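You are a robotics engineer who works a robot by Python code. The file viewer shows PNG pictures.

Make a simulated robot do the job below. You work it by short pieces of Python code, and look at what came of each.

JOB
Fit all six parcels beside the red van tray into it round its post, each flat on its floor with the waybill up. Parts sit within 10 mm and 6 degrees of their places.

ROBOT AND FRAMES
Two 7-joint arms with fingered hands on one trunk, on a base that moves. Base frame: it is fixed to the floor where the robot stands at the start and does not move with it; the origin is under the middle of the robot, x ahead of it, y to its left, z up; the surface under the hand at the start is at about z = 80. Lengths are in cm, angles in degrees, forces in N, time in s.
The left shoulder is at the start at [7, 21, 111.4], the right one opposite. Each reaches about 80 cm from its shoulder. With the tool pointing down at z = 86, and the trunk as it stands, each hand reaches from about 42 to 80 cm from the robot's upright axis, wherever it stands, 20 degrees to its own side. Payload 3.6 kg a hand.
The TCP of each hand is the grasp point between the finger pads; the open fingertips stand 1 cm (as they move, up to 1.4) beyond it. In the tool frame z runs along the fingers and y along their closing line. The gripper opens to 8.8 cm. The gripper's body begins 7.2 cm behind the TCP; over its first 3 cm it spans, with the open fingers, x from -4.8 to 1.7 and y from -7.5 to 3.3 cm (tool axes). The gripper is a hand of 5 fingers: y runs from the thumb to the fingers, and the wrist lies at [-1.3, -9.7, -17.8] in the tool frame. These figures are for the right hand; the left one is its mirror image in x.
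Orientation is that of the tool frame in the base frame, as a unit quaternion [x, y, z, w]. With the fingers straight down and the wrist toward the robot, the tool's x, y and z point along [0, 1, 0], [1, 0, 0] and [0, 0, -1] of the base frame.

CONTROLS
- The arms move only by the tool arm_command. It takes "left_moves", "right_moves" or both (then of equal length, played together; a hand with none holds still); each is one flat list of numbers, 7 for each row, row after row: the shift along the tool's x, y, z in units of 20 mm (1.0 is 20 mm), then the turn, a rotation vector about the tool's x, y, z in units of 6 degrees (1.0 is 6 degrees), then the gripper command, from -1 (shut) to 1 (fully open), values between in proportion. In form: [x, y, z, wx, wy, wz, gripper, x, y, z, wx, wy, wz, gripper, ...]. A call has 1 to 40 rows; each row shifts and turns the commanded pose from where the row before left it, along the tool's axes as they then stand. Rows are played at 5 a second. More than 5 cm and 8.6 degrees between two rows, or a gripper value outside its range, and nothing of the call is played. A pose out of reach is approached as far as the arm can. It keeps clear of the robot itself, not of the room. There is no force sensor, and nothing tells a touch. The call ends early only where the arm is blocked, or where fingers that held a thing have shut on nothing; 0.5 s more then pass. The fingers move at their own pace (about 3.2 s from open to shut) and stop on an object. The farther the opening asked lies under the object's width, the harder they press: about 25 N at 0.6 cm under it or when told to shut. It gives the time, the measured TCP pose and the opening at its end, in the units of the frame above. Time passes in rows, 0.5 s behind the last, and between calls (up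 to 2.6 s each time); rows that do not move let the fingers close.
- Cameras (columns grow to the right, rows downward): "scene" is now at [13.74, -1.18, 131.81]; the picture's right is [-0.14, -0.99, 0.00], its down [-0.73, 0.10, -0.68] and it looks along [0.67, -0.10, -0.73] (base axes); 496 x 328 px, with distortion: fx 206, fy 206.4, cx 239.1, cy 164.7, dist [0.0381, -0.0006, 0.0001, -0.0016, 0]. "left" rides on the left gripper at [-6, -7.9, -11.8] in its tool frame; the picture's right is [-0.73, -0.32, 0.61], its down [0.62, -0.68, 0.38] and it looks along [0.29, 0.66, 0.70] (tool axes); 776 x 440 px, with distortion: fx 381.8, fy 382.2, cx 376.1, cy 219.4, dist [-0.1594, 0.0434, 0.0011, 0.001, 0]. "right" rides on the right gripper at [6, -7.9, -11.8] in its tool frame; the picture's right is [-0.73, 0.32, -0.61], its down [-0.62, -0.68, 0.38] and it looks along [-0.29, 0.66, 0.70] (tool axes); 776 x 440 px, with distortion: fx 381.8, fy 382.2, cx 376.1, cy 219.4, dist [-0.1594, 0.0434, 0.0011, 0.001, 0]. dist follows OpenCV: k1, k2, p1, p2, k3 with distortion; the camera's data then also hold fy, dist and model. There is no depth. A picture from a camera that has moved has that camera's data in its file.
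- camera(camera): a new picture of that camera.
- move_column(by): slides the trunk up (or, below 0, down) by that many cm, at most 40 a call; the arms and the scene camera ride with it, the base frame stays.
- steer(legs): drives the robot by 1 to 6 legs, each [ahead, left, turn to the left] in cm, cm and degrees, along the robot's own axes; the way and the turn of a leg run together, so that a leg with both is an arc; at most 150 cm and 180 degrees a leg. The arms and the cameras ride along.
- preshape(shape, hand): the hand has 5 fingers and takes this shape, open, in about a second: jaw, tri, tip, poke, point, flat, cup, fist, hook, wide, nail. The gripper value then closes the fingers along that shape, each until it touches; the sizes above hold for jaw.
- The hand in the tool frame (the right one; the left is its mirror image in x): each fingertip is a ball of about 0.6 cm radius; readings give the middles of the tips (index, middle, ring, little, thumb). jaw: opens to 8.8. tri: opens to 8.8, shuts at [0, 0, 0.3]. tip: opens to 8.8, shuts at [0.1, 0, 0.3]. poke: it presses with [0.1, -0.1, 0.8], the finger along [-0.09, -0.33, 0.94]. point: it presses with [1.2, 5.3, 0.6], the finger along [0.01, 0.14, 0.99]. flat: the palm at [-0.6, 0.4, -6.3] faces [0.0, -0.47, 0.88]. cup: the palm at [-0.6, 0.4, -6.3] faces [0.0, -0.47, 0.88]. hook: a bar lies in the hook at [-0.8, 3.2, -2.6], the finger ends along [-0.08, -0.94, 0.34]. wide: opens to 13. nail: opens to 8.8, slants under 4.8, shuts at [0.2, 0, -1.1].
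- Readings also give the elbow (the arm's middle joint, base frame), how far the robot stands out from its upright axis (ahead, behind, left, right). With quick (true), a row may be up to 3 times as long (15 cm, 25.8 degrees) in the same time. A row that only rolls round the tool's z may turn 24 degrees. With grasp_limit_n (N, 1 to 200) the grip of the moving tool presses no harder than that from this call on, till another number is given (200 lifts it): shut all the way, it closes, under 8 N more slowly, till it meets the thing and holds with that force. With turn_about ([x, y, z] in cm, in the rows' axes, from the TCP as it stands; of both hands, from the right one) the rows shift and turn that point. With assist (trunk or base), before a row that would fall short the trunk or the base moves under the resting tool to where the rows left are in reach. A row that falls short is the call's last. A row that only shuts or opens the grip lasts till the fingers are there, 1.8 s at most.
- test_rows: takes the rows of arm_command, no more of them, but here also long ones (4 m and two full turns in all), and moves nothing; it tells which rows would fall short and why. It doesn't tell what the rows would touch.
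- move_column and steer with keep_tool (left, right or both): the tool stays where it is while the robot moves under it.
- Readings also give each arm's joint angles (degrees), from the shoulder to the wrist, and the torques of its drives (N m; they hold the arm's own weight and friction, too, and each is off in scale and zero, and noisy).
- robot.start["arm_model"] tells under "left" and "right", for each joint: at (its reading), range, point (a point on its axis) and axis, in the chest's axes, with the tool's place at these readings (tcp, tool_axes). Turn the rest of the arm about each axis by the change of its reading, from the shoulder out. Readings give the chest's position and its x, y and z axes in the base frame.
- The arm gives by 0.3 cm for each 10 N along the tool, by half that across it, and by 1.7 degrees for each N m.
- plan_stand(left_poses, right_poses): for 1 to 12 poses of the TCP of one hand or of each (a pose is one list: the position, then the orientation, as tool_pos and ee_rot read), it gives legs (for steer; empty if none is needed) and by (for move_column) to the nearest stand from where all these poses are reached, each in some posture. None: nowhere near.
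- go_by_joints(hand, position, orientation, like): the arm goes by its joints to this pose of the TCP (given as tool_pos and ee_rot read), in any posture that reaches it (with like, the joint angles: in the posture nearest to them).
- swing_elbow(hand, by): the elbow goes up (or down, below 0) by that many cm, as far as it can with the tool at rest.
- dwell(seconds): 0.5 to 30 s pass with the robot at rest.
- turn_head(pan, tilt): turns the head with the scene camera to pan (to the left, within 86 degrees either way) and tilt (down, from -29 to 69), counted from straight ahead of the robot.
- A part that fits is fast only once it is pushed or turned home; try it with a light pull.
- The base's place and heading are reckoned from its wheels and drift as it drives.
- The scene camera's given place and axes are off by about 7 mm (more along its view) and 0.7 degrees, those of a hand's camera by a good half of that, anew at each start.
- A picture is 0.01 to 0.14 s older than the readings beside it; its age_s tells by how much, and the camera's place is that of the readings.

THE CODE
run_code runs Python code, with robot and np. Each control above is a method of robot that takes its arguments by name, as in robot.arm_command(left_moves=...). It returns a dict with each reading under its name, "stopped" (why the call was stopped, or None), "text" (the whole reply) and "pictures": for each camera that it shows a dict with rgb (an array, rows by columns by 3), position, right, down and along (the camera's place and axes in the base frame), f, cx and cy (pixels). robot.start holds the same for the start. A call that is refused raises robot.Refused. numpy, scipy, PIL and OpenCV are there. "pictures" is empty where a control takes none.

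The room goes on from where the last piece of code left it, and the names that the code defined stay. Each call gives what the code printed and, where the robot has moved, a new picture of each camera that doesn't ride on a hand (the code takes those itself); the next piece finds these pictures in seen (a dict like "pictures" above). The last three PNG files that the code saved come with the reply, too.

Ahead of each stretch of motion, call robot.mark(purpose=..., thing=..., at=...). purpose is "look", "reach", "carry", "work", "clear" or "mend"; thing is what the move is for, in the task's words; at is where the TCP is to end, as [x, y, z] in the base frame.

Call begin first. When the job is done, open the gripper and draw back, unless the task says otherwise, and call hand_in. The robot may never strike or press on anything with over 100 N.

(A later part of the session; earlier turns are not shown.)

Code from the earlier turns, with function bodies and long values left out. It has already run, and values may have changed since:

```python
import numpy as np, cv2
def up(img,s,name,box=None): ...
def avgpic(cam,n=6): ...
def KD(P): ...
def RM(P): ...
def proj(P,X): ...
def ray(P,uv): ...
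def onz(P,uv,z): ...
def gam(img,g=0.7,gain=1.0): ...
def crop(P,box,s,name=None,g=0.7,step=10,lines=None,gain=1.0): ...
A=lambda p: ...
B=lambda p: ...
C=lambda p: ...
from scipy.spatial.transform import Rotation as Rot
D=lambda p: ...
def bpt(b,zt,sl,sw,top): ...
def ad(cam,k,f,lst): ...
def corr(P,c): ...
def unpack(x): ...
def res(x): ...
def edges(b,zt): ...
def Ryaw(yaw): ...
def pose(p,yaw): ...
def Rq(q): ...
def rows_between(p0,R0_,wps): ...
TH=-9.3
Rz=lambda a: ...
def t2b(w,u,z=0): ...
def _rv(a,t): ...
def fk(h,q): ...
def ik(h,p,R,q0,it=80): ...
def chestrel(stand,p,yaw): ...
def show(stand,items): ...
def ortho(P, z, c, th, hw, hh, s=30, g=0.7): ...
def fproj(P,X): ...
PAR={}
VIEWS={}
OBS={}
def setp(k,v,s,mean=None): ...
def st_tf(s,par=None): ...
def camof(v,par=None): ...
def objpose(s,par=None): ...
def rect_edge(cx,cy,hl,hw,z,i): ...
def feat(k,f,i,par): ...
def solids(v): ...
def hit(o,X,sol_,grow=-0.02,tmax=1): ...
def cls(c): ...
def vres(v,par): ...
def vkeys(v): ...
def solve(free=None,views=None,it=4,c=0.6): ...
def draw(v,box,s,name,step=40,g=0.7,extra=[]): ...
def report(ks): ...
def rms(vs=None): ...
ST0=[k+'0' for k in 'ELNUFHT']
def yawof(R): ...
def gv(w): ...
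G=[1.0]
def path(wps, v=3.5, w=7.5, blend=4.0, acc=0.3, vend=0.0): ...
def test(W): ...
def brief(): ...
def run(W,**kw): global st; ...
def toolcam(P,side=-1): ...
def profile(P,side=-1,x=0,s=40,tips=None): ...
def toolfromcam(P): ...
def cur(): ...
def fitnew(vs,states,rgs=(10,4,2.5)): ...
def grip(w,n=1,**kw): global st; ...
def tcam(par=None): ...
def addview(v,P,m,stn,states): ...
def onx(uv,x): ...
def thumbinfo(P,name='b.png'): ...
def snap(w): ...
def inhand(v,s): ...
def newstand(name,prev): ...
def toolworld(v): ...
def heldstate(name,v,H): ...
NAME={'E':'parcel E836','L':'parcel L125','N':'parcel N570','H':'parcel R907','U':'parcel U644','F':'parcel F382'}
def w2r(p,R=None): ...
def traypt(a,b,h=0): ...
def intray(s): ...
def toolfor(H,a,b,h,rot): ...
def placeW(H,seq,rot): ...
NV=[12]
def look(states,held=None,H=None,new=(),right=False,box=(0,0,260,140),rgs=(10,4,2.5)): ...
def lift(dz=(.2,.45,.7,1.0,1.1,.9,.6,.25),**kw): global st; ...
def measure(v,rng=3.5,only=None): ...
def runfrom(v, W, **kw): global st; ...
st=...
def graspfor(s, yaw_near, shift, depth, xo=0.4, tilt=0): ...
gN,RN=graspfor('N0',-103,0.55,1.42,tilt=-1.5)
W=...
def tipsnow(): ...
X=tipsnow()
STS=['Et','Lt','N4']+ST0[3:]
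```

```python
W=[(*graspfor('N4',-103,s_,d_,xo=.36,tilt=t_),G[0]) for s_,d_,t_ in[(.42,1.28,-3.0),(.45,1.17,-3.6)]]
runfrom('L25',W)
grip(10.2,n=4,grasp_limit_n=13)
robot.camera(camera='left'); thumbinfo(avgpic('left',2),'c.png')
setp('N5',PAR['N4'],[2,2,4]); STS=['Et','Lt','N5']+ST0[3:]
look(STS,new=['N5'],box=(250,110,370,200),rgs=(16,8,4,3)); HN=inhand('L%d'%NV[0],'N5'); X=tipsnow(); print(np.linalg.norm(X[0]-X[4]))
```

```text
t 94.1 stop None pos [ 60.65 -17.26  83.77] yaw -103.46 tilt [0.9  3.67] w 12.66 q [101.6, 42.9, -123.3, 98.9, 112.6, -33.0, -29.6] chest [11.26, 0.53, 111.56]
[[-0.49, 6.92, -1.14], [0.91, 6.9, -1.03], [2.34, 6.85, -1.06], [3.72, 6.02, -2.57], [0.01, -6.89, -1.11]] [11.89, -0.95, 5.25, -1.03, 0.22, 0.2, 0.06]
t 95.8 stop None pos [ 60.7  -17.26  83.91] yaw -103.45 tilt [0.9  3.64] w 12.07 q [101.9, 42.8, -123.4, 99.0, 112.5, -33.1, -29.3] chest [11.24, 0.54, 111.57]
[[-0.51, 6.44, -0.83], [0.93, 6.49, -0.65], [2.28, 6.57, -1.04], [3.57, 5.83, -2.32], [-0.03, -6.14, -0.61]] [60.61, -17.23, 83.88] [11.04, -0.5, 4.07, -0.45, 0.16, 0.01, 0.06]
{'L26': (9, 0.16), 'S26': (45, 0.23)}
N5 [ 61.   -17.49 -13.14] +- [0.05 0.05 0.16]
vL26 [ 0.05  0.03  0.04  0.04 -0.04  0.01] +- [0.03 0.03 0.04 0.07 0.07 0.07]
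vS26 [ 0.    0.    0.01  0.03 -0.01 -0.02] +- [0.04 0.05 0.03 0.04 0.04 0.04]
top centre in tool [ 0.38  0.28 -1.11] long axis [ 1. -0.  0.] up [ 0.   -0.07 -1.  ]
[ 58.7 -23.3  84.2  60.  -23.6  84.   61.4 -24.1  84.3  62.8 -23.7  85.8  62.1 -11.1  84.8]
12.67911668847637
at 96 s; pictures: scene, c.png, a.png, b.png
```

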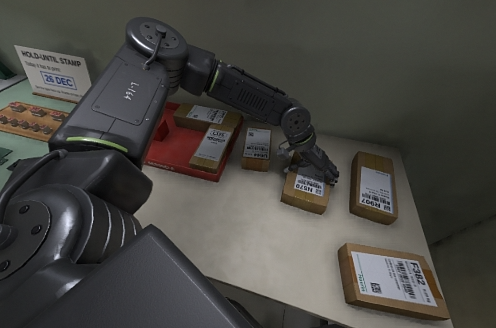

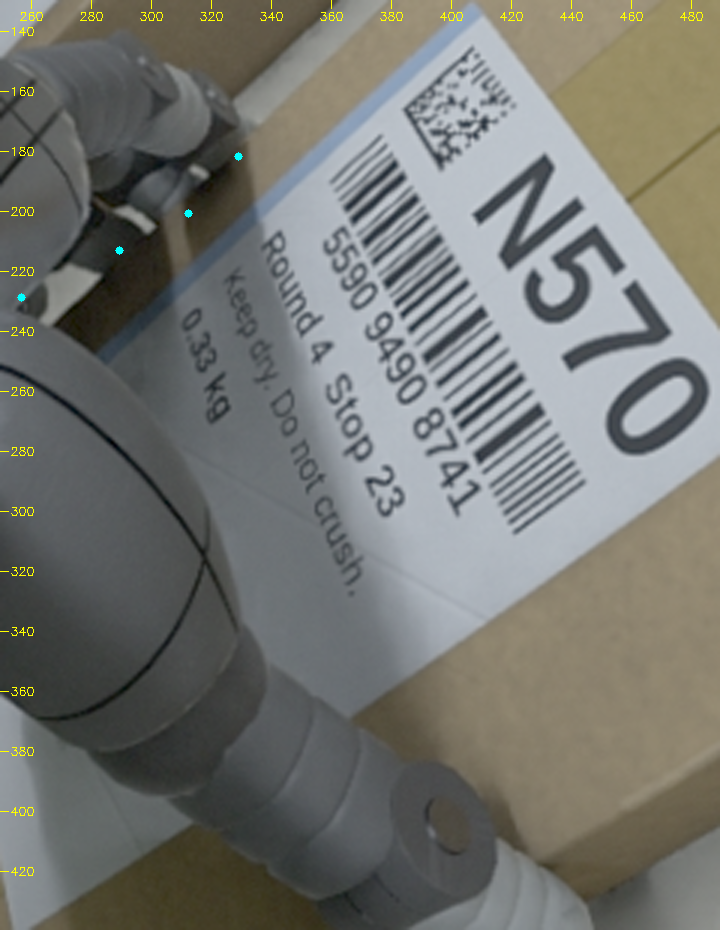

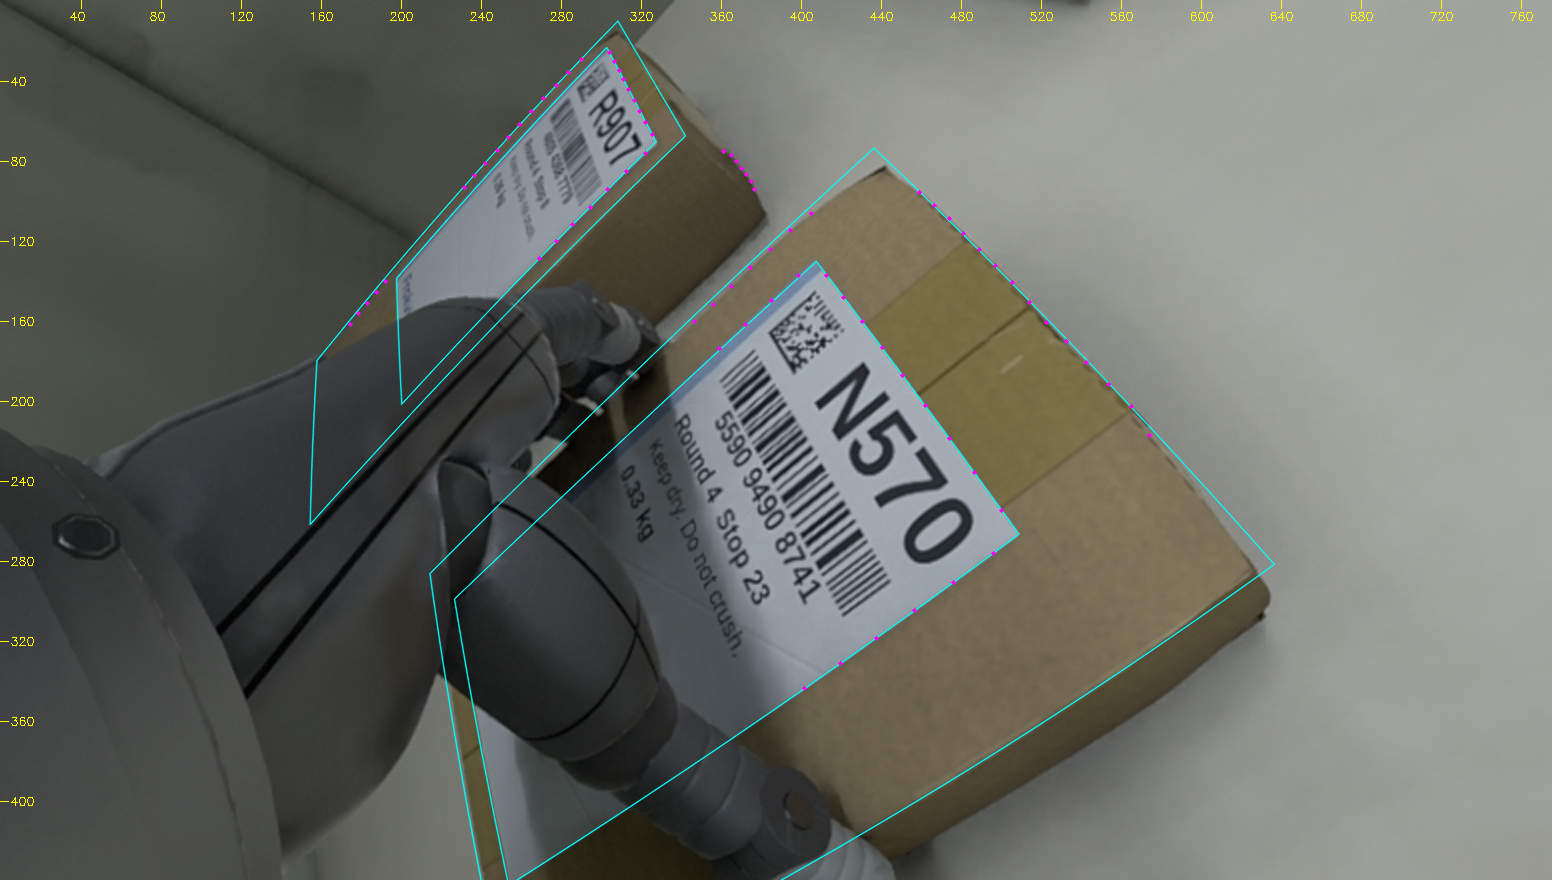

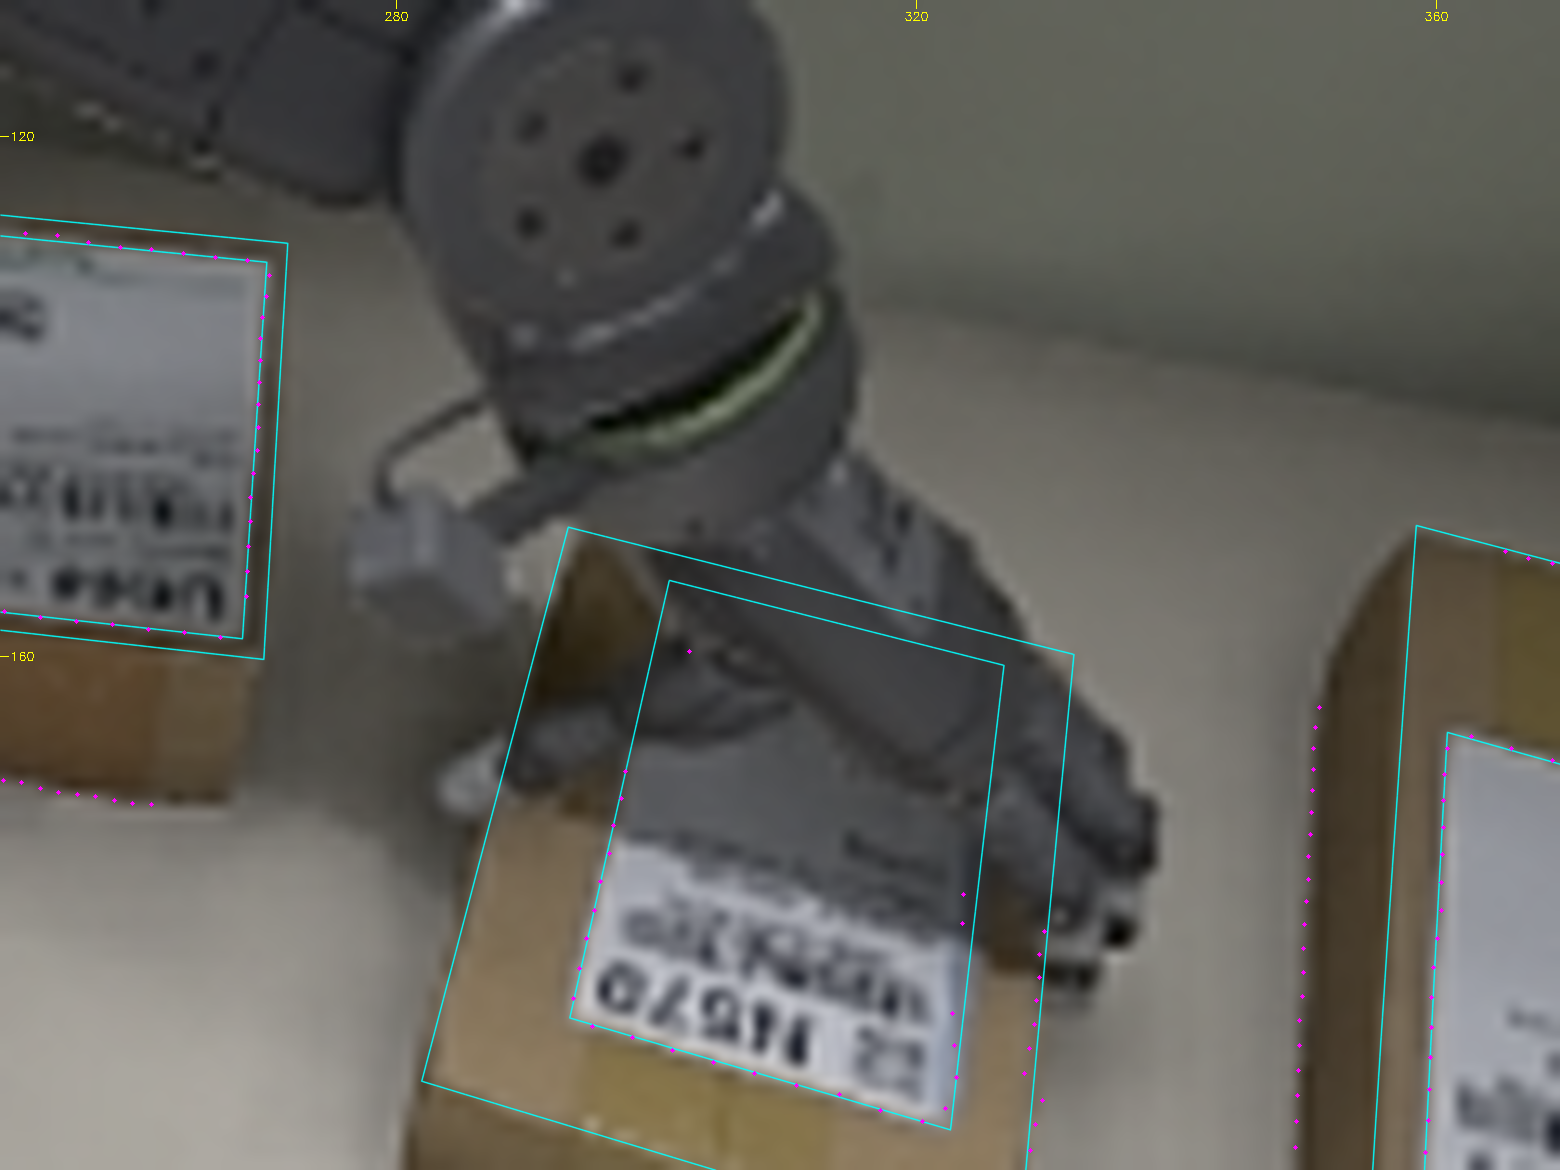

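```python
lift(dz=(.1,.2,.2,.1))
HN=look(['Et','Lt','Nh2']+ST0[3:],'Nh2',HN,box=(250,110,370,200),rgs=(20,10,5,3)); X=tipsnow(); print(np.linalg.norm(X[0]-X[4]))
import os; os.remove('b.png')
```

```text
t 97.1 stop None pos [ 60.59 -17.32  84.64] yaw -103.38 tilt [1.03 4.09] w 11.39 q [102.9, 42.9, -123.2, 99.5, 112.4, -34.1, -28.4] chest [11.16, 0.65, 111.5]
[[-0.51, 6.16, -0.48], [0.89, 6.14, -0.52], [2.38, 6.44, -0.85], [3.65, 5.67, -2.28], [0.02, -5.68, -0.36]]
{'L27': (8, 0.18), 'S27': (46, 0.22)}
Nh2 [ 61.13 -17.02 -13.05  80.3    0.35  -0.61] +- [0.1  0.12 0.21 0.12 1.3  0.9 ]
vL27 [ 0.02  0.05 -0.    0.04  0.    0.01] +- [0.04 0.04 0.05 0.08 0.07 0.08]
vS27 [ 0.01  0.    0.01  0.02 -0.01 -0.01] +- [0.04 0.04 0.02 0.04 0.04 0.03]
top centre in tool [ 0.41 -0.2  -0.51] long axis [ 1.   -0.   -0.01] up [-0.01 -0.07 -1.  ]
[ 58.8 -22.9  84.5  60.1 -23.3  84.5  61.4 -23.9  84.9  62.8 -23.5  86.2  62.  -11.5  85.2]
11.861281549647154
at 97 s; pictures: scene, a.png
```

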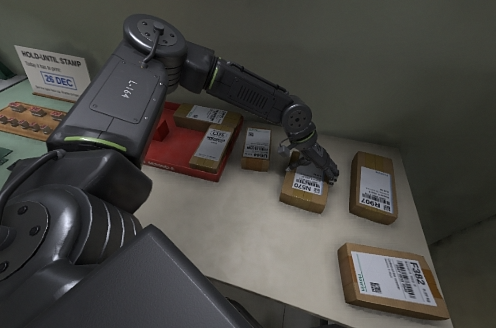

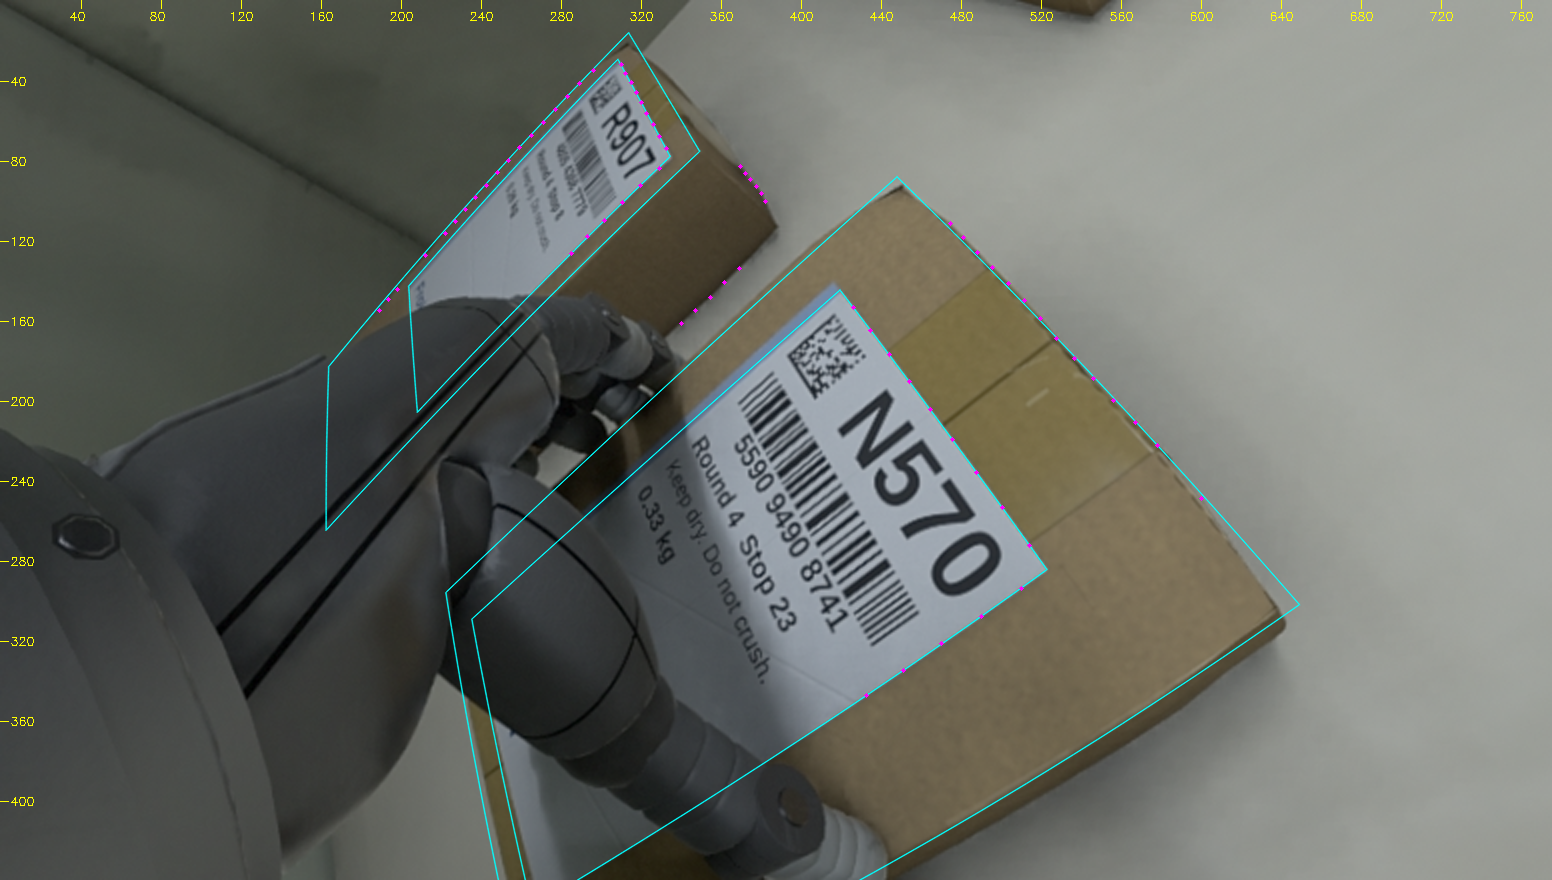

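```python
for v in('L27','S27'): del VIEWS[v],OBS[v]
def twoR(h,beta,phi,yawN):
    # yawN: world azimuth of the parcel's "forward" (short) axis
    s=1 if h=='left' else -1; b=np.radians(beta); U_=np.array([0,s,0.]);Z=np.array([0,0,1.])
    y=np.cos(b)*U_-np.sin(b)*Z; z=-np.sin(b)*U_-np.cos(b)*Z; R=np.stack([np.cross(y,z),y,z],1)
    return Rz(yawN)@Rot.from_euler('y',-phi,degrees=True).as_matrix()@R
def twopose(h,c,yawN,half,beta=42,phi=20,tip=(0.9,4.6,0.35)):
    s=1 if h=='left' else -1; R=twoR(h,beta,phi,yawN)
    return np.array(c)+Rz(yawN)@[0,s*half,0]-R@(np.array(tip)*[s,1,1]),R
def crel(stand,p,R):
    w,u,hd,dz=stand; o=t2b(w,u,111.4+dz); Rb=Rz(TH+hd); return Rb.T@(p-o),Rb.T@R
qs={'left':[100,40,-110,90,100,-40,90],'right':[110,50,-100,100,-100,60,-70]}
def show2(stand,c,yawN,**kw):
    s=''
    for h in qs:
        q,e,m,el=ik(h,*crel(stand,*twopose(h,c,yawN,8.85,**kw)),qs[h]); s+=f' | {np.round(q).astype(int)} e{e:.1f} m{m:.0f} el{np.round(el).astype(int)}'
    print(stand,kw,s)
c=Rz(-TH)@np.array(st['chest position']); hd=st['robot x, y, heading'][2]-TH; S2_=(c[0],c[1],hd,0); print(S2_)
for phi in(10,20,30):
    show2((11,2.5,-24,0),t2b(60,-8,84),TH-24,phi=phi); show2((11,2.5,-24,0),t2b(60,-8,96),TH-24,phi=phi)
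    for sd_ in[(11,48,0,0),(11,48,0,8),(11,36,12,0)]: show2(sd_,traypt(8.6,22,6),TH,phi=phi)
p,R=cur(); gF,RF=graspfor('F0',0,1,1); pF=w2r(traypt(6,8,4.8))[0]; gH,RH=graspfor('H0',-105,1,1); pH=w2r(traypt(21.5,4.3,4.3))[0]
test([(p+[0,0,8],R,1),(gF+[0,0,7],RF,1),(gF,RF,1),(gF+[0,0,8],RF,1),(t2b(58,15,93),Ryaw(30),1),(pF+[0,0,8],Ryaw(80.7),1),(pF,Ryaw(80.7),1)])
test([(p+[0,0,8],R,1),(t2b(58,15,93),Ryaw(-10),1),(pF+[0,0,8],Ryaw(80.7),1),(pF,Ryaw(80.7),1)])
test([(p+[0,0,8],R,1),(gH+[0,0,7],RH,1),(gH,RH,1),(gH+[0,0,8],RH,1),(pH+[0,0,8],Ryaw(-9.3),1),(pH,Ryaw(-9.3),1)])
seeds={'left':[[100,40,-110,80,105,-60,100]]}
show(S2_,[('Fp','left',PAR['F0'],0),('Ft','left',traypt(6,8),80.7)])
```

```text
(np.float64(10.908267311382785), np.float64(2.444954859177935), -24.2, 0)
(11, 2.5, -24, 0) {'phi': 10}  | [ 105   50 -118  112   86  -62  151] e0.0 m19 el[28 43  4] | [ 106   13 -118   98  -86   57   -7] e0.0 m24 el[ 36 -25   7]
(11, 2.5, -24, 0) {'phi': 10}  | [ 128   48 -125  111  106  -68  145] e0.0 m13 el[25 42 13] | [ 124   13 -119   97  -66   61  -17] e0.0 m20 el[ 33 -25  16]
(11, 48, 0, 0) {'phi': 10}  | [  96   12 -114   45  110  -68  120] e0.0 m13 el[37 25  2] | [  96    4 -115   39  -68   69  -59] e0.0 m12 el[ 37 -21   2]
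(11, 48, 0, 8) {'phi': 10}  | [  86   10 -109   39  102  -64  118] e0.0 m17 el[37 24 -3] | [  85    1 -109   31  -77   65  -62] e0.0 m16 el[ 37 -19  -4]
(11, 36, 12, 0) {'phi': 10}  | [ 88  -8 -98   2 104 -77  87] e1.7 m0 el[37 14 -2] | [  97    8 -116   45  -70   67  -45] e0.0 m14 el[ 37 -23   3]
(11, 2.5, -24, 0) {'phi': 20}  | [  94   57 -106  121   68  -65  159] e0.0 m13 el[26 45  1] | [ 107   13 -120  107 -103   57    7] e0.0 m24 el[ 36 -26   8]
(11, 2.5, -24, 0) {'phi': 20}  | [ 125   54 -120  121   91  -66  154] e0.0 m15 el[24 44 11] | [ 125   14 -118  106  -81   58   -4] e0.0 m23 el[ 32 -26  17]
(11, 48, 0, 0) {'phi': 20}  | [  97   20 -112   64   94  -58  134] e0.0 m23 el[36 29  3] | [  97   13 -112   60  -85   58  -43] e0.0 m23 el[ 37 -26   3]
(11, 48, 0, 8) {'phi': 20}  | [  86   19 -106   60   85  -55  134] e0.0 m26 el[36 28 -3] | [  86   12 -108   55  -94   55  -43] e0.0 m26 el[ 37 -25  -3]
(11, 36, 12, 0) {'phi': 20}  | [  93   11 -107   44  102  -60  109] e0.0 m21 el[37 24  1] | [  99   14 -115   63  -87   60  -29] e0.0 m21 el[ 37 -26   4]
(11, 2.5, -24, 0) {'phi': 30}  | [ 72  61 -86 128  49 -71 162] e0.0 m10 el[23 46 -5] | [ 107   12 -122  113 -119   60   22] e0.0 m21 el[ 36 -25   8]
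(11, 2.5, -24, 0) {'phi': 30}  | [ 117   60 -112  130   75  -68  162] e0.0 m10 el[23 46  7] | [ 126   14 -119  115  -97   58   11] e0.0 m23 el[ 32 -26  17]
(11, 48, 0, 0) {'phi': 30}  | [  92   27 -104   77   72  -56  147] e0.0 m25 el[35 33  1] | [  96   19 -111   74 -104   53  -28] e0.0 m28 el[ 37 -28   2]
(11, 48, 0, 8) {'phi': 30}  | [ 77  26 -93  72  59 -56 145] e0.0 m25 el[35 32 -7] | [  85   18 -108   69 -113   50  -27] e0.0 m31 el[ 37 -28  -3]
(11, 36, 12, 0) {'phi': 30}  | [  91   21 -103   62   85  -51  123] e0.0 m30 el[36 29  0] | [  99   18 -114   75 -105   57  -13] e0.0 m24 el[ 37 -28   3]
7 rows: left hand would fall short: row 3, 4, 5, 6, 7 (row 3: the arm would meet the robot's body; short by 6.6 cm and 1.0 degrees; another posture of the arm reaches the last pose; with assist the robot looks for a place from which the rows are in reach)
4 rows: left hand would fall short: row 2, 3 (row 2: joint 4 at its end (1 is at the shoulder); short by 2.8 cm and 11.0 degrees; another posture of the arm reaches the last pose; with assist the robot looks for a place from which the rows are in reach)
6 rows: every row is in reach
stand (np.float64(10.908267311382785), np.float64(2.444954859177935), -24.2, 0)
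Fp l 84  | [ 112  -23 -124   94   89  -78  147] e0.9 m0 el[33  7  9]
Fp l 92  | [ 130  -23 -120   97  103  -74  140] e0.0 m0 el[29  7 16]
Ft l 84  | [-18 117 -35  91  81 -55 126] e0.0 m26 el[13 49 11]
Ft l 92  | [ -8 126 -41  94  90 -57 117] e0.0 m21 el[11 47 16]
at 97 s; pictures: scene
```

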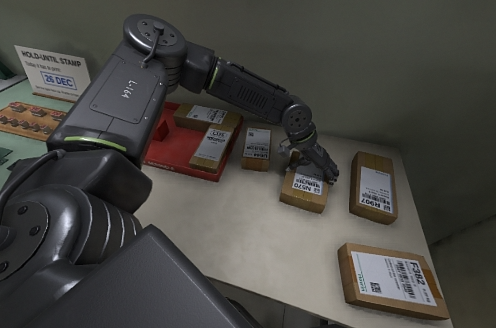

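```python
from scipy.spatial.transform import Slerp
GO={'left':gv(8.0),'right':2*8/8.8-1}
def cur2():
    return {'left':cur(),'right':(np.array(st['right_tool_pos'],float),Rq(st['right_ee_rot']))}
def ease(n): t=np.arange(1,n+1)/n; return t*t*(3-2*t)*.6+.4*(t-np.sin(2*np.pi*t)/(2*np.pi))*0+.4*t
def bez(pts,t):
    pts=[np.array(p,float) for p in pts]
    while len(pts)>1: pts=[a+(b-a)*t for a,b in zip(pts,pts[1:])]
    return pts[0]
def rpath(R0_,R1,dyaw,t):
    Rm=Rz(-dyaw)@R1; return Rz(dyaw*t)@Rot.from_rotvec(Rot.from_matrix(Rm@R0_.T).as_rotvec()*t).as_matrix()@R0_
def test2(W,C=None):
    C=C or cur2(); r=robot.test_rows(**{h+'_moves':rows_between(*C[h],W[h]) for h in W}); print(len(W[list(W)[0]]),[l for l in r['text'].split('\n') if 'fingertips' not in l]); return 'would fall short' not in r['text']
def hold2(c,yawN,half,beta=42,phi=13):
    return {h:w2r(*twopose(h,c,yawN,half,beta,phi,tip=(0.9,4.57,0.33))) for h in GO}
cN=np.r_[61.1,-17.1,PAR['zt'][0]+PAR['sN'][2]-1.0]; yN=-103.1
C=cur2(); Hh=hold2(cN+[0,0,3],yN,8.85+1.6); print({h:(Hh[h][0],yawof(Hh[h][1])) for h in Hh},C['right'][0],yawof(C['right'][1]))
n=28; W={}
W['left']=[(bez([C['left'][0],C['left'][0]+[0,0,9],Hh['left'][0]+[0,0,4],Hh['left'][0]],t),rpath(C['left'][1],Hh['left'][1],90,np.clip((t-.08)/.75,0,1)),GO['left']) for t in ease(n)]
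W['right']=[(bez([C['right'][0],Hh['right'][0]+[-6,-8,12],Hh['right'][0]],t),rpath(C['right'][1],Hh['right'][1],-160,t),GO['right']) for t in ease(n)]
ex=[hold2(cN,yN,8.1)]+[hold2(cN+[0,0,z],y,8.1) for z,y in[(7,yN),(8,yN+20),(10,yN+40),(12,yN+55),(14,yN+70)]]
test2({h:W[h]+[(*e[h],GO[h]) for e in ex] for h in W})
for h in GO:
    q=np.array(st[h+'_joint angles'])
    for i,(p_,R_,_) in enumerate(W[h]+[(*e[h],0) for e in ex]):
        q,e_,m,el=ik(h,*crel(S2_,p_,R_),q,it=20)
        if i%5==0 or i>=n-1: print(h,i,np.round(q).astype(int),round(e_,1),round(m),np.round(el))
```

```text
{'left': (array([ 68.13, -19.06,  90.35]), np.float64(-24.639133488612643)), 'right': (array([ 53.97, -15.74,  90.35]), np.float64(178.26121493154744))} [ 42.49 -46.55 108.1 ] -33.69311644420595
34 ['every row is in reach']
left 0 [  92   46 -108   99  103  -43  -25] 0.0 38 [30. 41.  0.]
left 5 [  95   45 -104   99   98  -50  -10] 0.0 31 [30. 41.  1.]
left 10 [ 105   38 -112   92  102  -58   14] 0.0 23 [32. 38.  6.]
left 15 [ 108   31 -118   78  114  -65   30] 0.0 16 [33. 35.  7.]
left 20 [ 104   29 -118   66  122  -70   45] 0.0 11 [34. 34.  5.]
left 25 [ 101   29 -117   63  122  -70   45] 0.0 11 [35. 33.  4.]
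left 27 [ 101   29 -116   62  122  -70   45] 0.0 11 [35. 33.  4.]
left 28 [  98   32 -116   71  117  -65   50] 0.0 16 [34. 35.  3.]
left 29 [ 108   32 -118   72  123  -70   50] 0.0 11 [33. 35.  7.]
left 30 [ 111   39 -118   83  117  -67   75] 0.0 14 [31. 38.  8.]
left 31 [ 117   45 -119   94  110  -66  101] 0.0 15 [28. 41.  9.]
left 32 [ 122   48 -121  101  107  -67  121] 0.0 14 [27. 42. 11.]
left 33 [ 128   48 -124  107  106  -68  141] 0.0 13 [25. 42. 13.]
right 0 [ 135   52 -119  111  -94   69 -119] 0.0 12 [ 22. -44.  14.]
right 5 [ 141   35 -128  111  -84   71  -88] 0.0 10 [ 25. -37.  20.]
right 10 [ 141   17 -131  106  -67   71  -54] 0.0 10 [ 27. -28.  22.]
right 15 [ 134    6 -127  102  -57   70  -13] 0.0 11 [ 30. -22.  20.]
right 20 [ 126   -2 -122   98  -61   66   31] 0.0 15 [ 32. -17.  17.]
right 25 [ 118  -11 -120   91  -68   67   62] 0.0 12 [ 34. -13.  13.]
right 27 [ 116  -13 -120   88  -69   69   69] 0.0 10 [ 34. -12.  12.]
right 28 [ 109  -14 -121   81  -74   70   66] 0.0 9 [ 35. -11.   8.]
right 29 [ 121  -14 -120   82  -62   71   61] 0.0 9 [ 33. -11.  14.]
right 30 [ 123   -7 -120   90  -67   66   44] 0.0 15 [ 33. -15.  15.]
right 31 [ 124    0 -119   93  -69   63   22] 0.0 18 [ 33. -19.  16.]
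right 32 [ 124    4 -119   92  -68   62    2] 0.0 19 [ 33. -21.  16.]
right 33 [ 124    7 -118   89  -65   63  -19] 0.0 18 [ 33. -22.  16.]
at 97 s; pictures: scene
```

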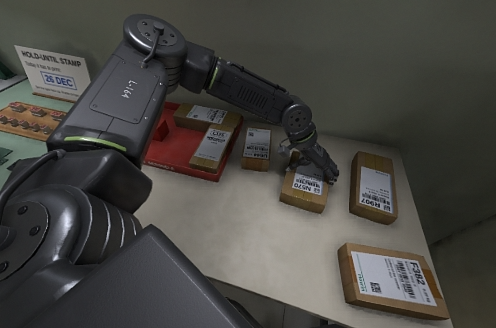

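```python
def handpts(h,p,R,w=8.0):
    s=1 if h=='left' else -1; y=w/2+.57
    L=[((1.3,-9.7,-17.8),6),((1.3,-6.4,-13.4),5),((1.3,-4,-10.2),4),((1,-1,-7.5),3),((1.3,2.7,-5.6),3),((0,-2.5,-5.5),2),((0,-y+.4,-1.7),.8),((0,-y,.3),.65),((.9,y,.3),2),((-6,-7.9,-11.8),2.5)]
    return np.array([p+R@(np.array(a)*[s,1,1]) for a,r in L]),np.array([r for a,r in L])
def gap2(W):
    out=[]
    for a,b in zip(W['left'],W['right']):
        A_,ra=handpts('left',*a[:2]); B_,rb=handpts('right',*b[:2]); out.append((np.linalg.norm(A_[:,None]-B_[None],axis=2)-ra[:,None]-rb[None]).min())
    return np.array(out)
def brief2():
    print('t',st['t'],st['stopped'])
    for h in GO: print(h,st[h+'_tool_pos'],'cmd',CMD[h][0],'dR',Rot.from_matrix(CMD[h][1].T@Rq(st[h+'_ee_rot'])).as_rotvec(degrees=True),st[h+'_fingertips'][:3],st[h+'_joint angles'],st[h+'_joint torques'])
def run2(W,C=None,**kw):
    global st,CMD
    C=C or CMD; st=robot.arm_command(**{h+'_moves':rows_between(*C[h],W[h]) for h in W},**kw); CMD={h:W[h][-1][:2] for h in W}; G[0]=W['left'][-1][2]; brief2()
robot.mark(purpose='mend',thing=NAME['N'],at=[float(x) for x in Hh['left'][0]])
grip(12.6,grasp_limit_n=200)
setp('N6',PAR['Nh2'][:3],[2,2,4]); STS=['Et','Lt','N6']+ST0[3:]
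look(STS,new=['N6'],box=(130,60,450,260),rgs=(16,8,4,3))
cN=np.r_[PAR['N6'][:2],PAR['zt'][0]+PAR['sN'][2]-1.0]; yN=PAR['N6'][2]-90
C=cur2(); Hh=hold2(cN+[0,0,3],yN,8.85+1.6); n=27; W={}
W['left']=[(bez([C['left'][0],C['left'][0]+[0,0,9],Hh['left'][0]+[0,0,4],Hh['left'][0]],t),rpath(C['left'][1],Hh['left'][1],90,np.clip((t-.08)/.8,0,1)),float(np.interp(t,[.15,.5],[gv(12.6),GO['left']]))) for t in ease(n)]
W['right']=[(bez([C['right'][0],Hh['right'][0]+[-6,-8,12],Hh['right'][0]],t),rpath(C['right'][1],Hh['right'][1],-160,t),GO['right']) for t in ease(n)]
print(gap2(W)); print([np.abs(np.linalg.norm(np.array(rows_between(*C[h],W[h])).reshape(-1,7)[:,3:6],axis=1)).max()*6 for h in W])
if test2(W,C) and gap2(W).min()>3:
    run2(W,C)
    look(STS,right=True,box=(130,20,450,240),rgs=(10,5,3.5)); draw('R%d'%NV[0],(0,0,776,440),2,'c.png'); report(['cleft','cright','N6','sN'])
```

```text
t 98.1 stop None pos [ 60.55 -17.12  84.34] yaw -103.36 tilt [0.86 3.78] w 12.63 q [102.5, 43.2, -123.1, 99.6, 112.5, -33.7, -28.9] chest [11.37, 0.58, 111.61]
[[-0.43, 6.88, -1.07], [0.92, 6.96, -0.91], [2.29, 7.04, -1.27], [3.8, 6.35, -2.99], [0.0, -6.94, -1.02]] [60.58, -17.13, 84.44] [11.91, -0.97, 5.62, -0.59, 0.26, 0.47, 0.06]
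{'L28': (10, 0.17), 'S28': (47, 0.22)}
N6 [ 61.   -17.14 -13.35] +- [0.05 0.05 0.16]
vL28 [-0.07  0.02 -0.02 -0.01  0.1   0.03] +- [0.03 0.03 0.04 0.07 0.07 0.08]
vS28 [-0.    0.01  0.01  0.02 -0.01 -0.02] +- [0.04 0.04 0.02 0.04 0.04 0.03]
[31.25 29.79 28.14 26.09 23.67 21.22 18.84 16.59 14.55 12.77 11.3  10.2   8.64  7.42  6.65  6.39  6.67  7.38  8.39  7.99  7.46  7.07  6.79  6.55
  6.35  6.19  6.06]
[np.float64(5.682507787598931), np.float64(7.7460033915718505)]
27 ['every row is in reach']
t 104.9 None
left [68.22, -19.11, 90.4] cmd [ 68.03 -19.14  90.34] dR [ 0.06 -0.03  0.06] [[-0.52, 4.6, 0.31], [0.87, 4.63, 0.29], [2.34, 4.76, 0.05]] [104.7, 27.8, -123.9, 64.3, 127.8, -66.4, 43.6] [15.18, -1.18, 4.29, -2.1, 0.24, 0.13, 0.06]
right [53.83, -15.62, 90.19] cmd [ 53.88 -15.76  90.34] dR [ 0.2   0.04 -0.47] [[0.47, 4.33, 0.38], [-0.9, 4.62, 0.31], [-2.33, 4.72, -0.01]] [109.1, -9.2, -112.5, 89.8, -78.9, 76.7, 72.8] [12.69, 2.91, 5.12, -1.88, -0.01, 0.18, 0.0]
{'L29': (11, 0.25), 'S29': (34, 0.27), 'R29': (12, 0.23)}
vL29 [ 0.05  0.02 -0.08 -0.05 -0.07  0.  ] +- [0.04 0.04 0.03 0.06 0.07 0.05]
vS29 [-0.01  0.    0.01  0.01 -0.02 -0.01] +- [0.04 0.05 0.03 0.04 0.04 0.03]
vR29 [-0.05 -0.06 -0.01  0.04 -0.   -0.03] +- [0.05 0.05 0.04 0.07 0.08 0.06]
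cleft [ 0.32 -0.16 -0.61 -0.17 -0.23  0.01] +- [0.03 0.03 0.05 0.04 0.03 0.04]
cright [0.01 0.38 0.01 0.24 0.06 0.14] +- [0.05 0.05 0.08 0.07 0.08 0.06]
N6 [ 61.   -17.13 -13.45] +- [0.04 0.04 0.09]
sN [16.47 11.58  4.83  0.83 -0.54] +- [0.04 0.03 0.02 0.02 0.01]
at 105 s; pictures: scene, a.png, b.png, c.png
```

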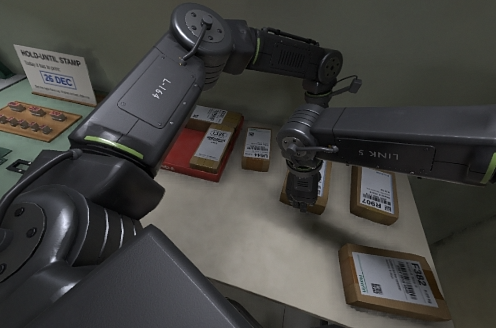

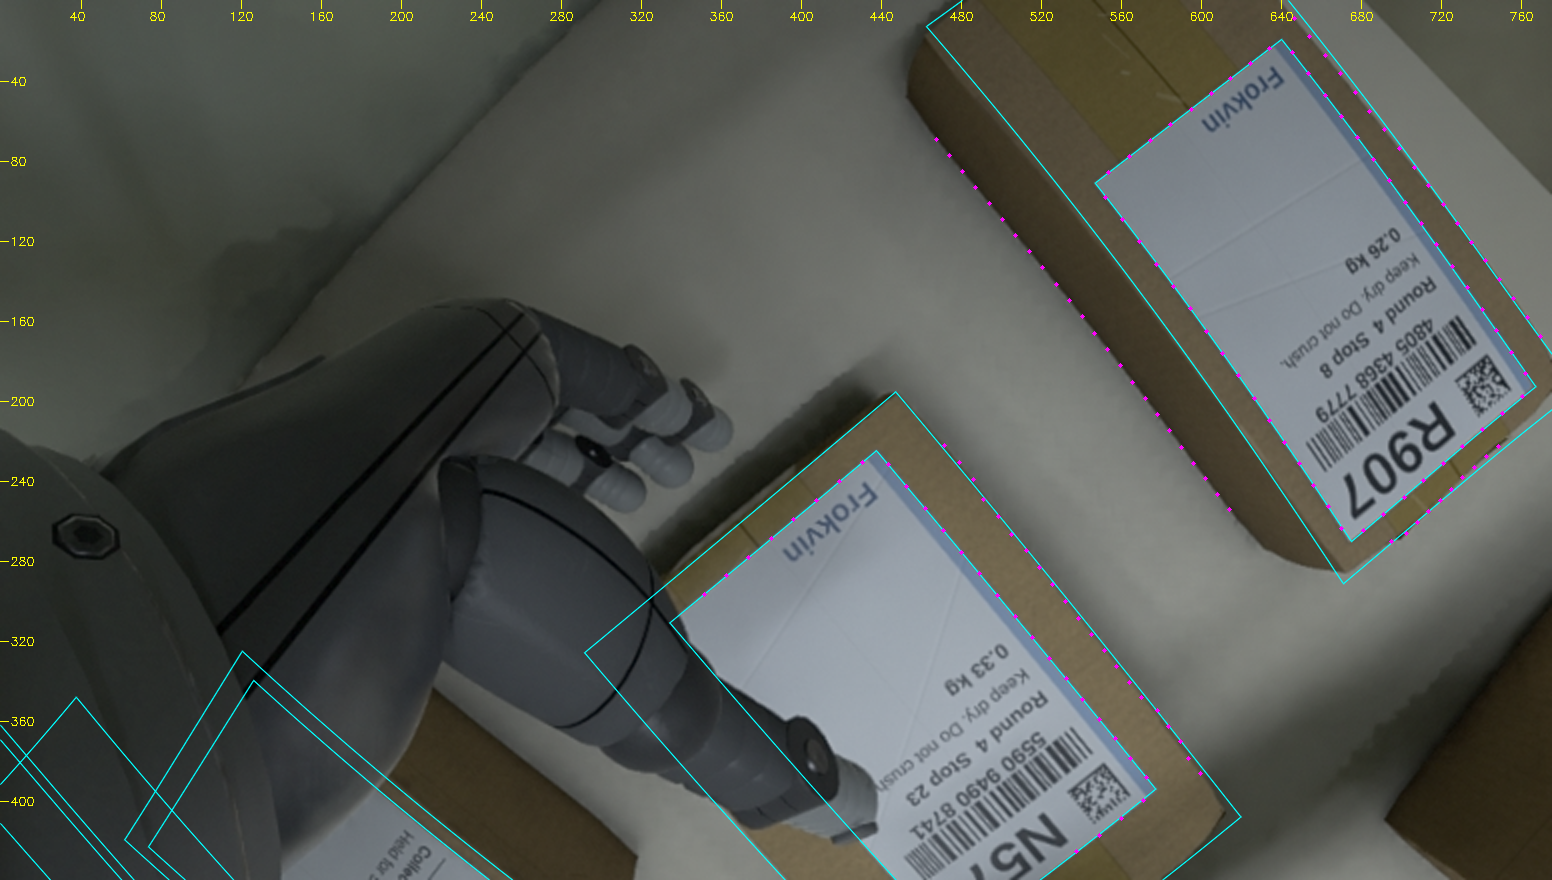

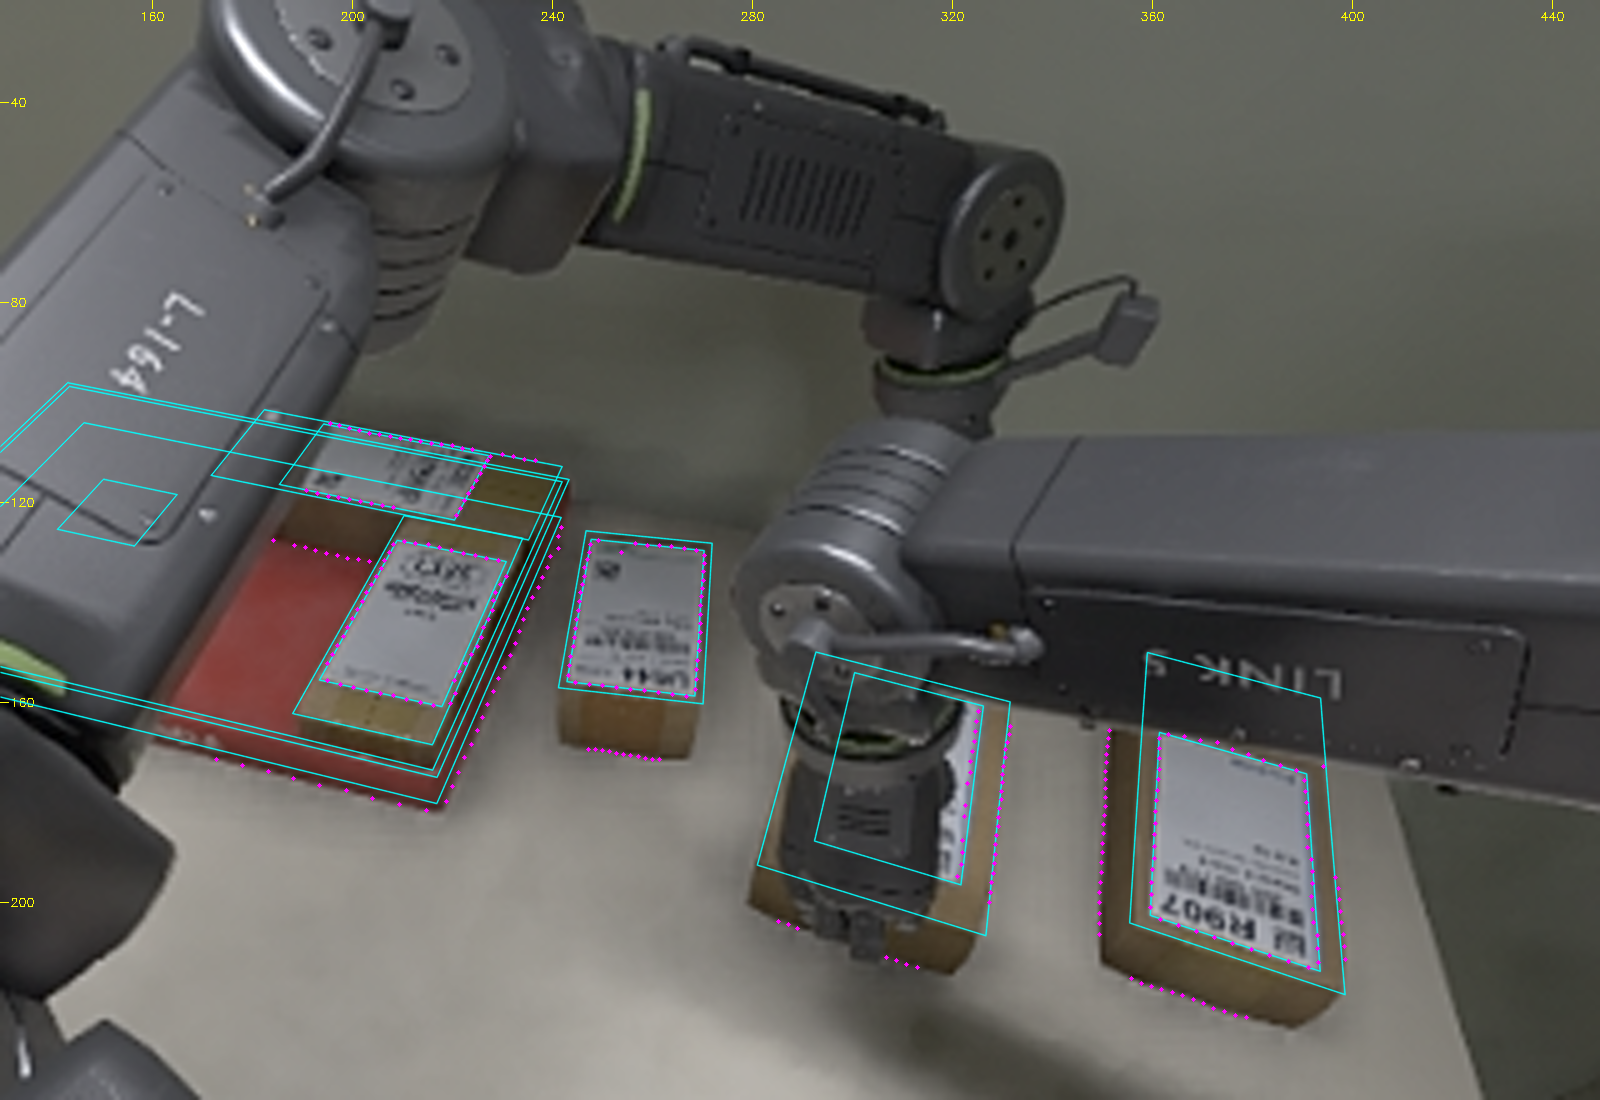

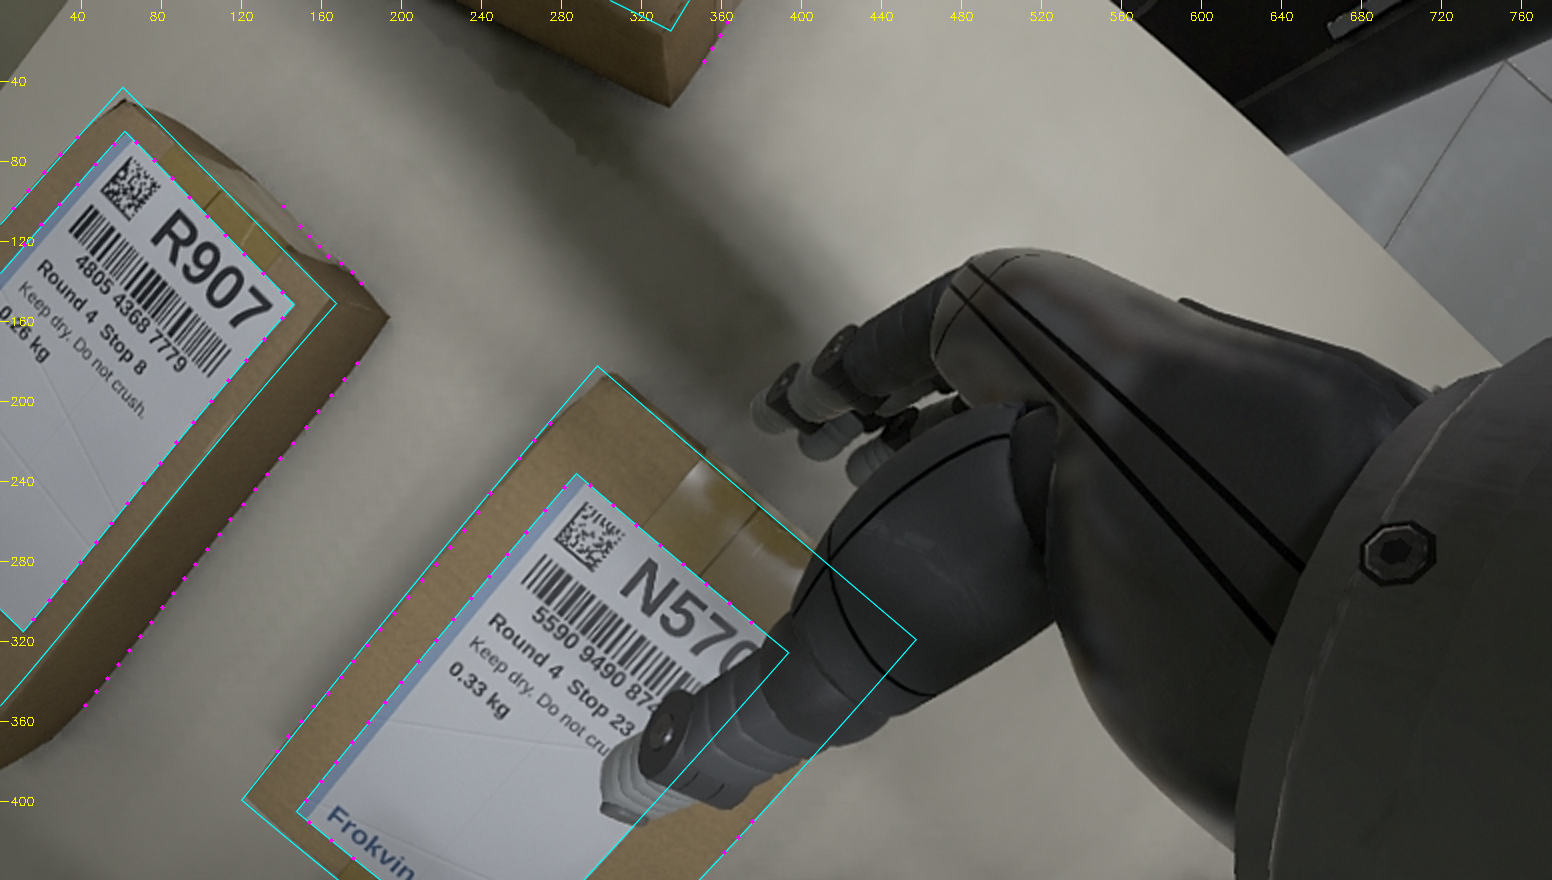

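```python
cN=np.r_[PAR['N6'][:2],PAR['zt'][0]+PAR['sN'][2]-1.05]; yN=PAR['N6'][2]-90
def seq2(lst,**kw):
    E_=[hold2(c,y,hf,**kw) for c,y,hf in lst]; return {h:[(*e[h],GO[h]) for e in E_] for h in GO}
W=seq2([(cN+[0,0,z],yN,hf) for z,hf in[(2.7,10.4),(2.0,10.25),(1.2,10.05),(.5,9.8),(.1,9.45),(0,9.1),(0,8.8),(0,8.55),(0,8.35),(0,8.22)]])
print(gap2(W))
robot.mark(purpose='reach',thing=NAME['N'],at=[float(x) for x in W['left'][-1][0]])
if test2(W):
    run2(W)
    setp('N7',PAR['N6'],[2,2,4]); STS=['Et','Lt','N7']+ST0[3:]
    look(STS,new=['N7'],right=True,box=(130,20,450,240),rgs=(10,5,3.5)); draw('R%d'%NV[0],(0,0,776,440),2,'b.png')
```

```text
[5.96 5.66 5.26 4.76 4.06 3.36 2.76 2.26 1.86 1.6 ]
10 ['every row is in reach']
t 107.5 None
left [66.26, -18.57, 87.32] cmd [ 65.89 -18.59  87.25] dR [-0.3   0.03  0.15] [[-0.56, 4.77, 0.29], [0.87, 4.76, 0.31], [2.34, 4.76, 0.05]] [102.5, 30.6, -122.9, 71.5, 122.5, -61.5, 48.3] [12.97, -1.47, 4.2, 0.63, 0.88, -0.75, 0.03]
right [55.79, -16.1, 87.39] cmd [ 56.08 -16.23  87.25] dR [-0.43  0.25 -0.2 ] [[0.49, 4.71, 0.22], [-0.9, 4.75, 0.25], [-2.33, 4.72, -0.01]] [99.8, -10.0, -109.9, 82.5, -86.3, 81.1, 70.2] [13.76, 2.44, 4.72, -3.32, -1.31, -0.26, -0.13]
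{'L30': (12, 0.2), 'S30': (33, 0.26), 'R30': (8, 0.19)}
N7 [ 61.04 -17.11 -13.47] +- [0.04 0.04 0.1 ]
vL30 [ 0.01 -0.06  0.03  0.01  0.03  0.03] +- [0.03 0.04 0.03 0.06 0.07 0.06]
vS30 [-0.01  0.01  0.01  0.01 -0.02 -0.01] +- [0.04 0.05 0.03 0.04 0.04 0.03]
vR30 [-0.04 -0.06 -0.06 -0.04  0.04  0.01] +- [0.04 0.04 0.04 0.07 0.08 0.06]
at 108 s; pictures: scene, a.png, b.png
```

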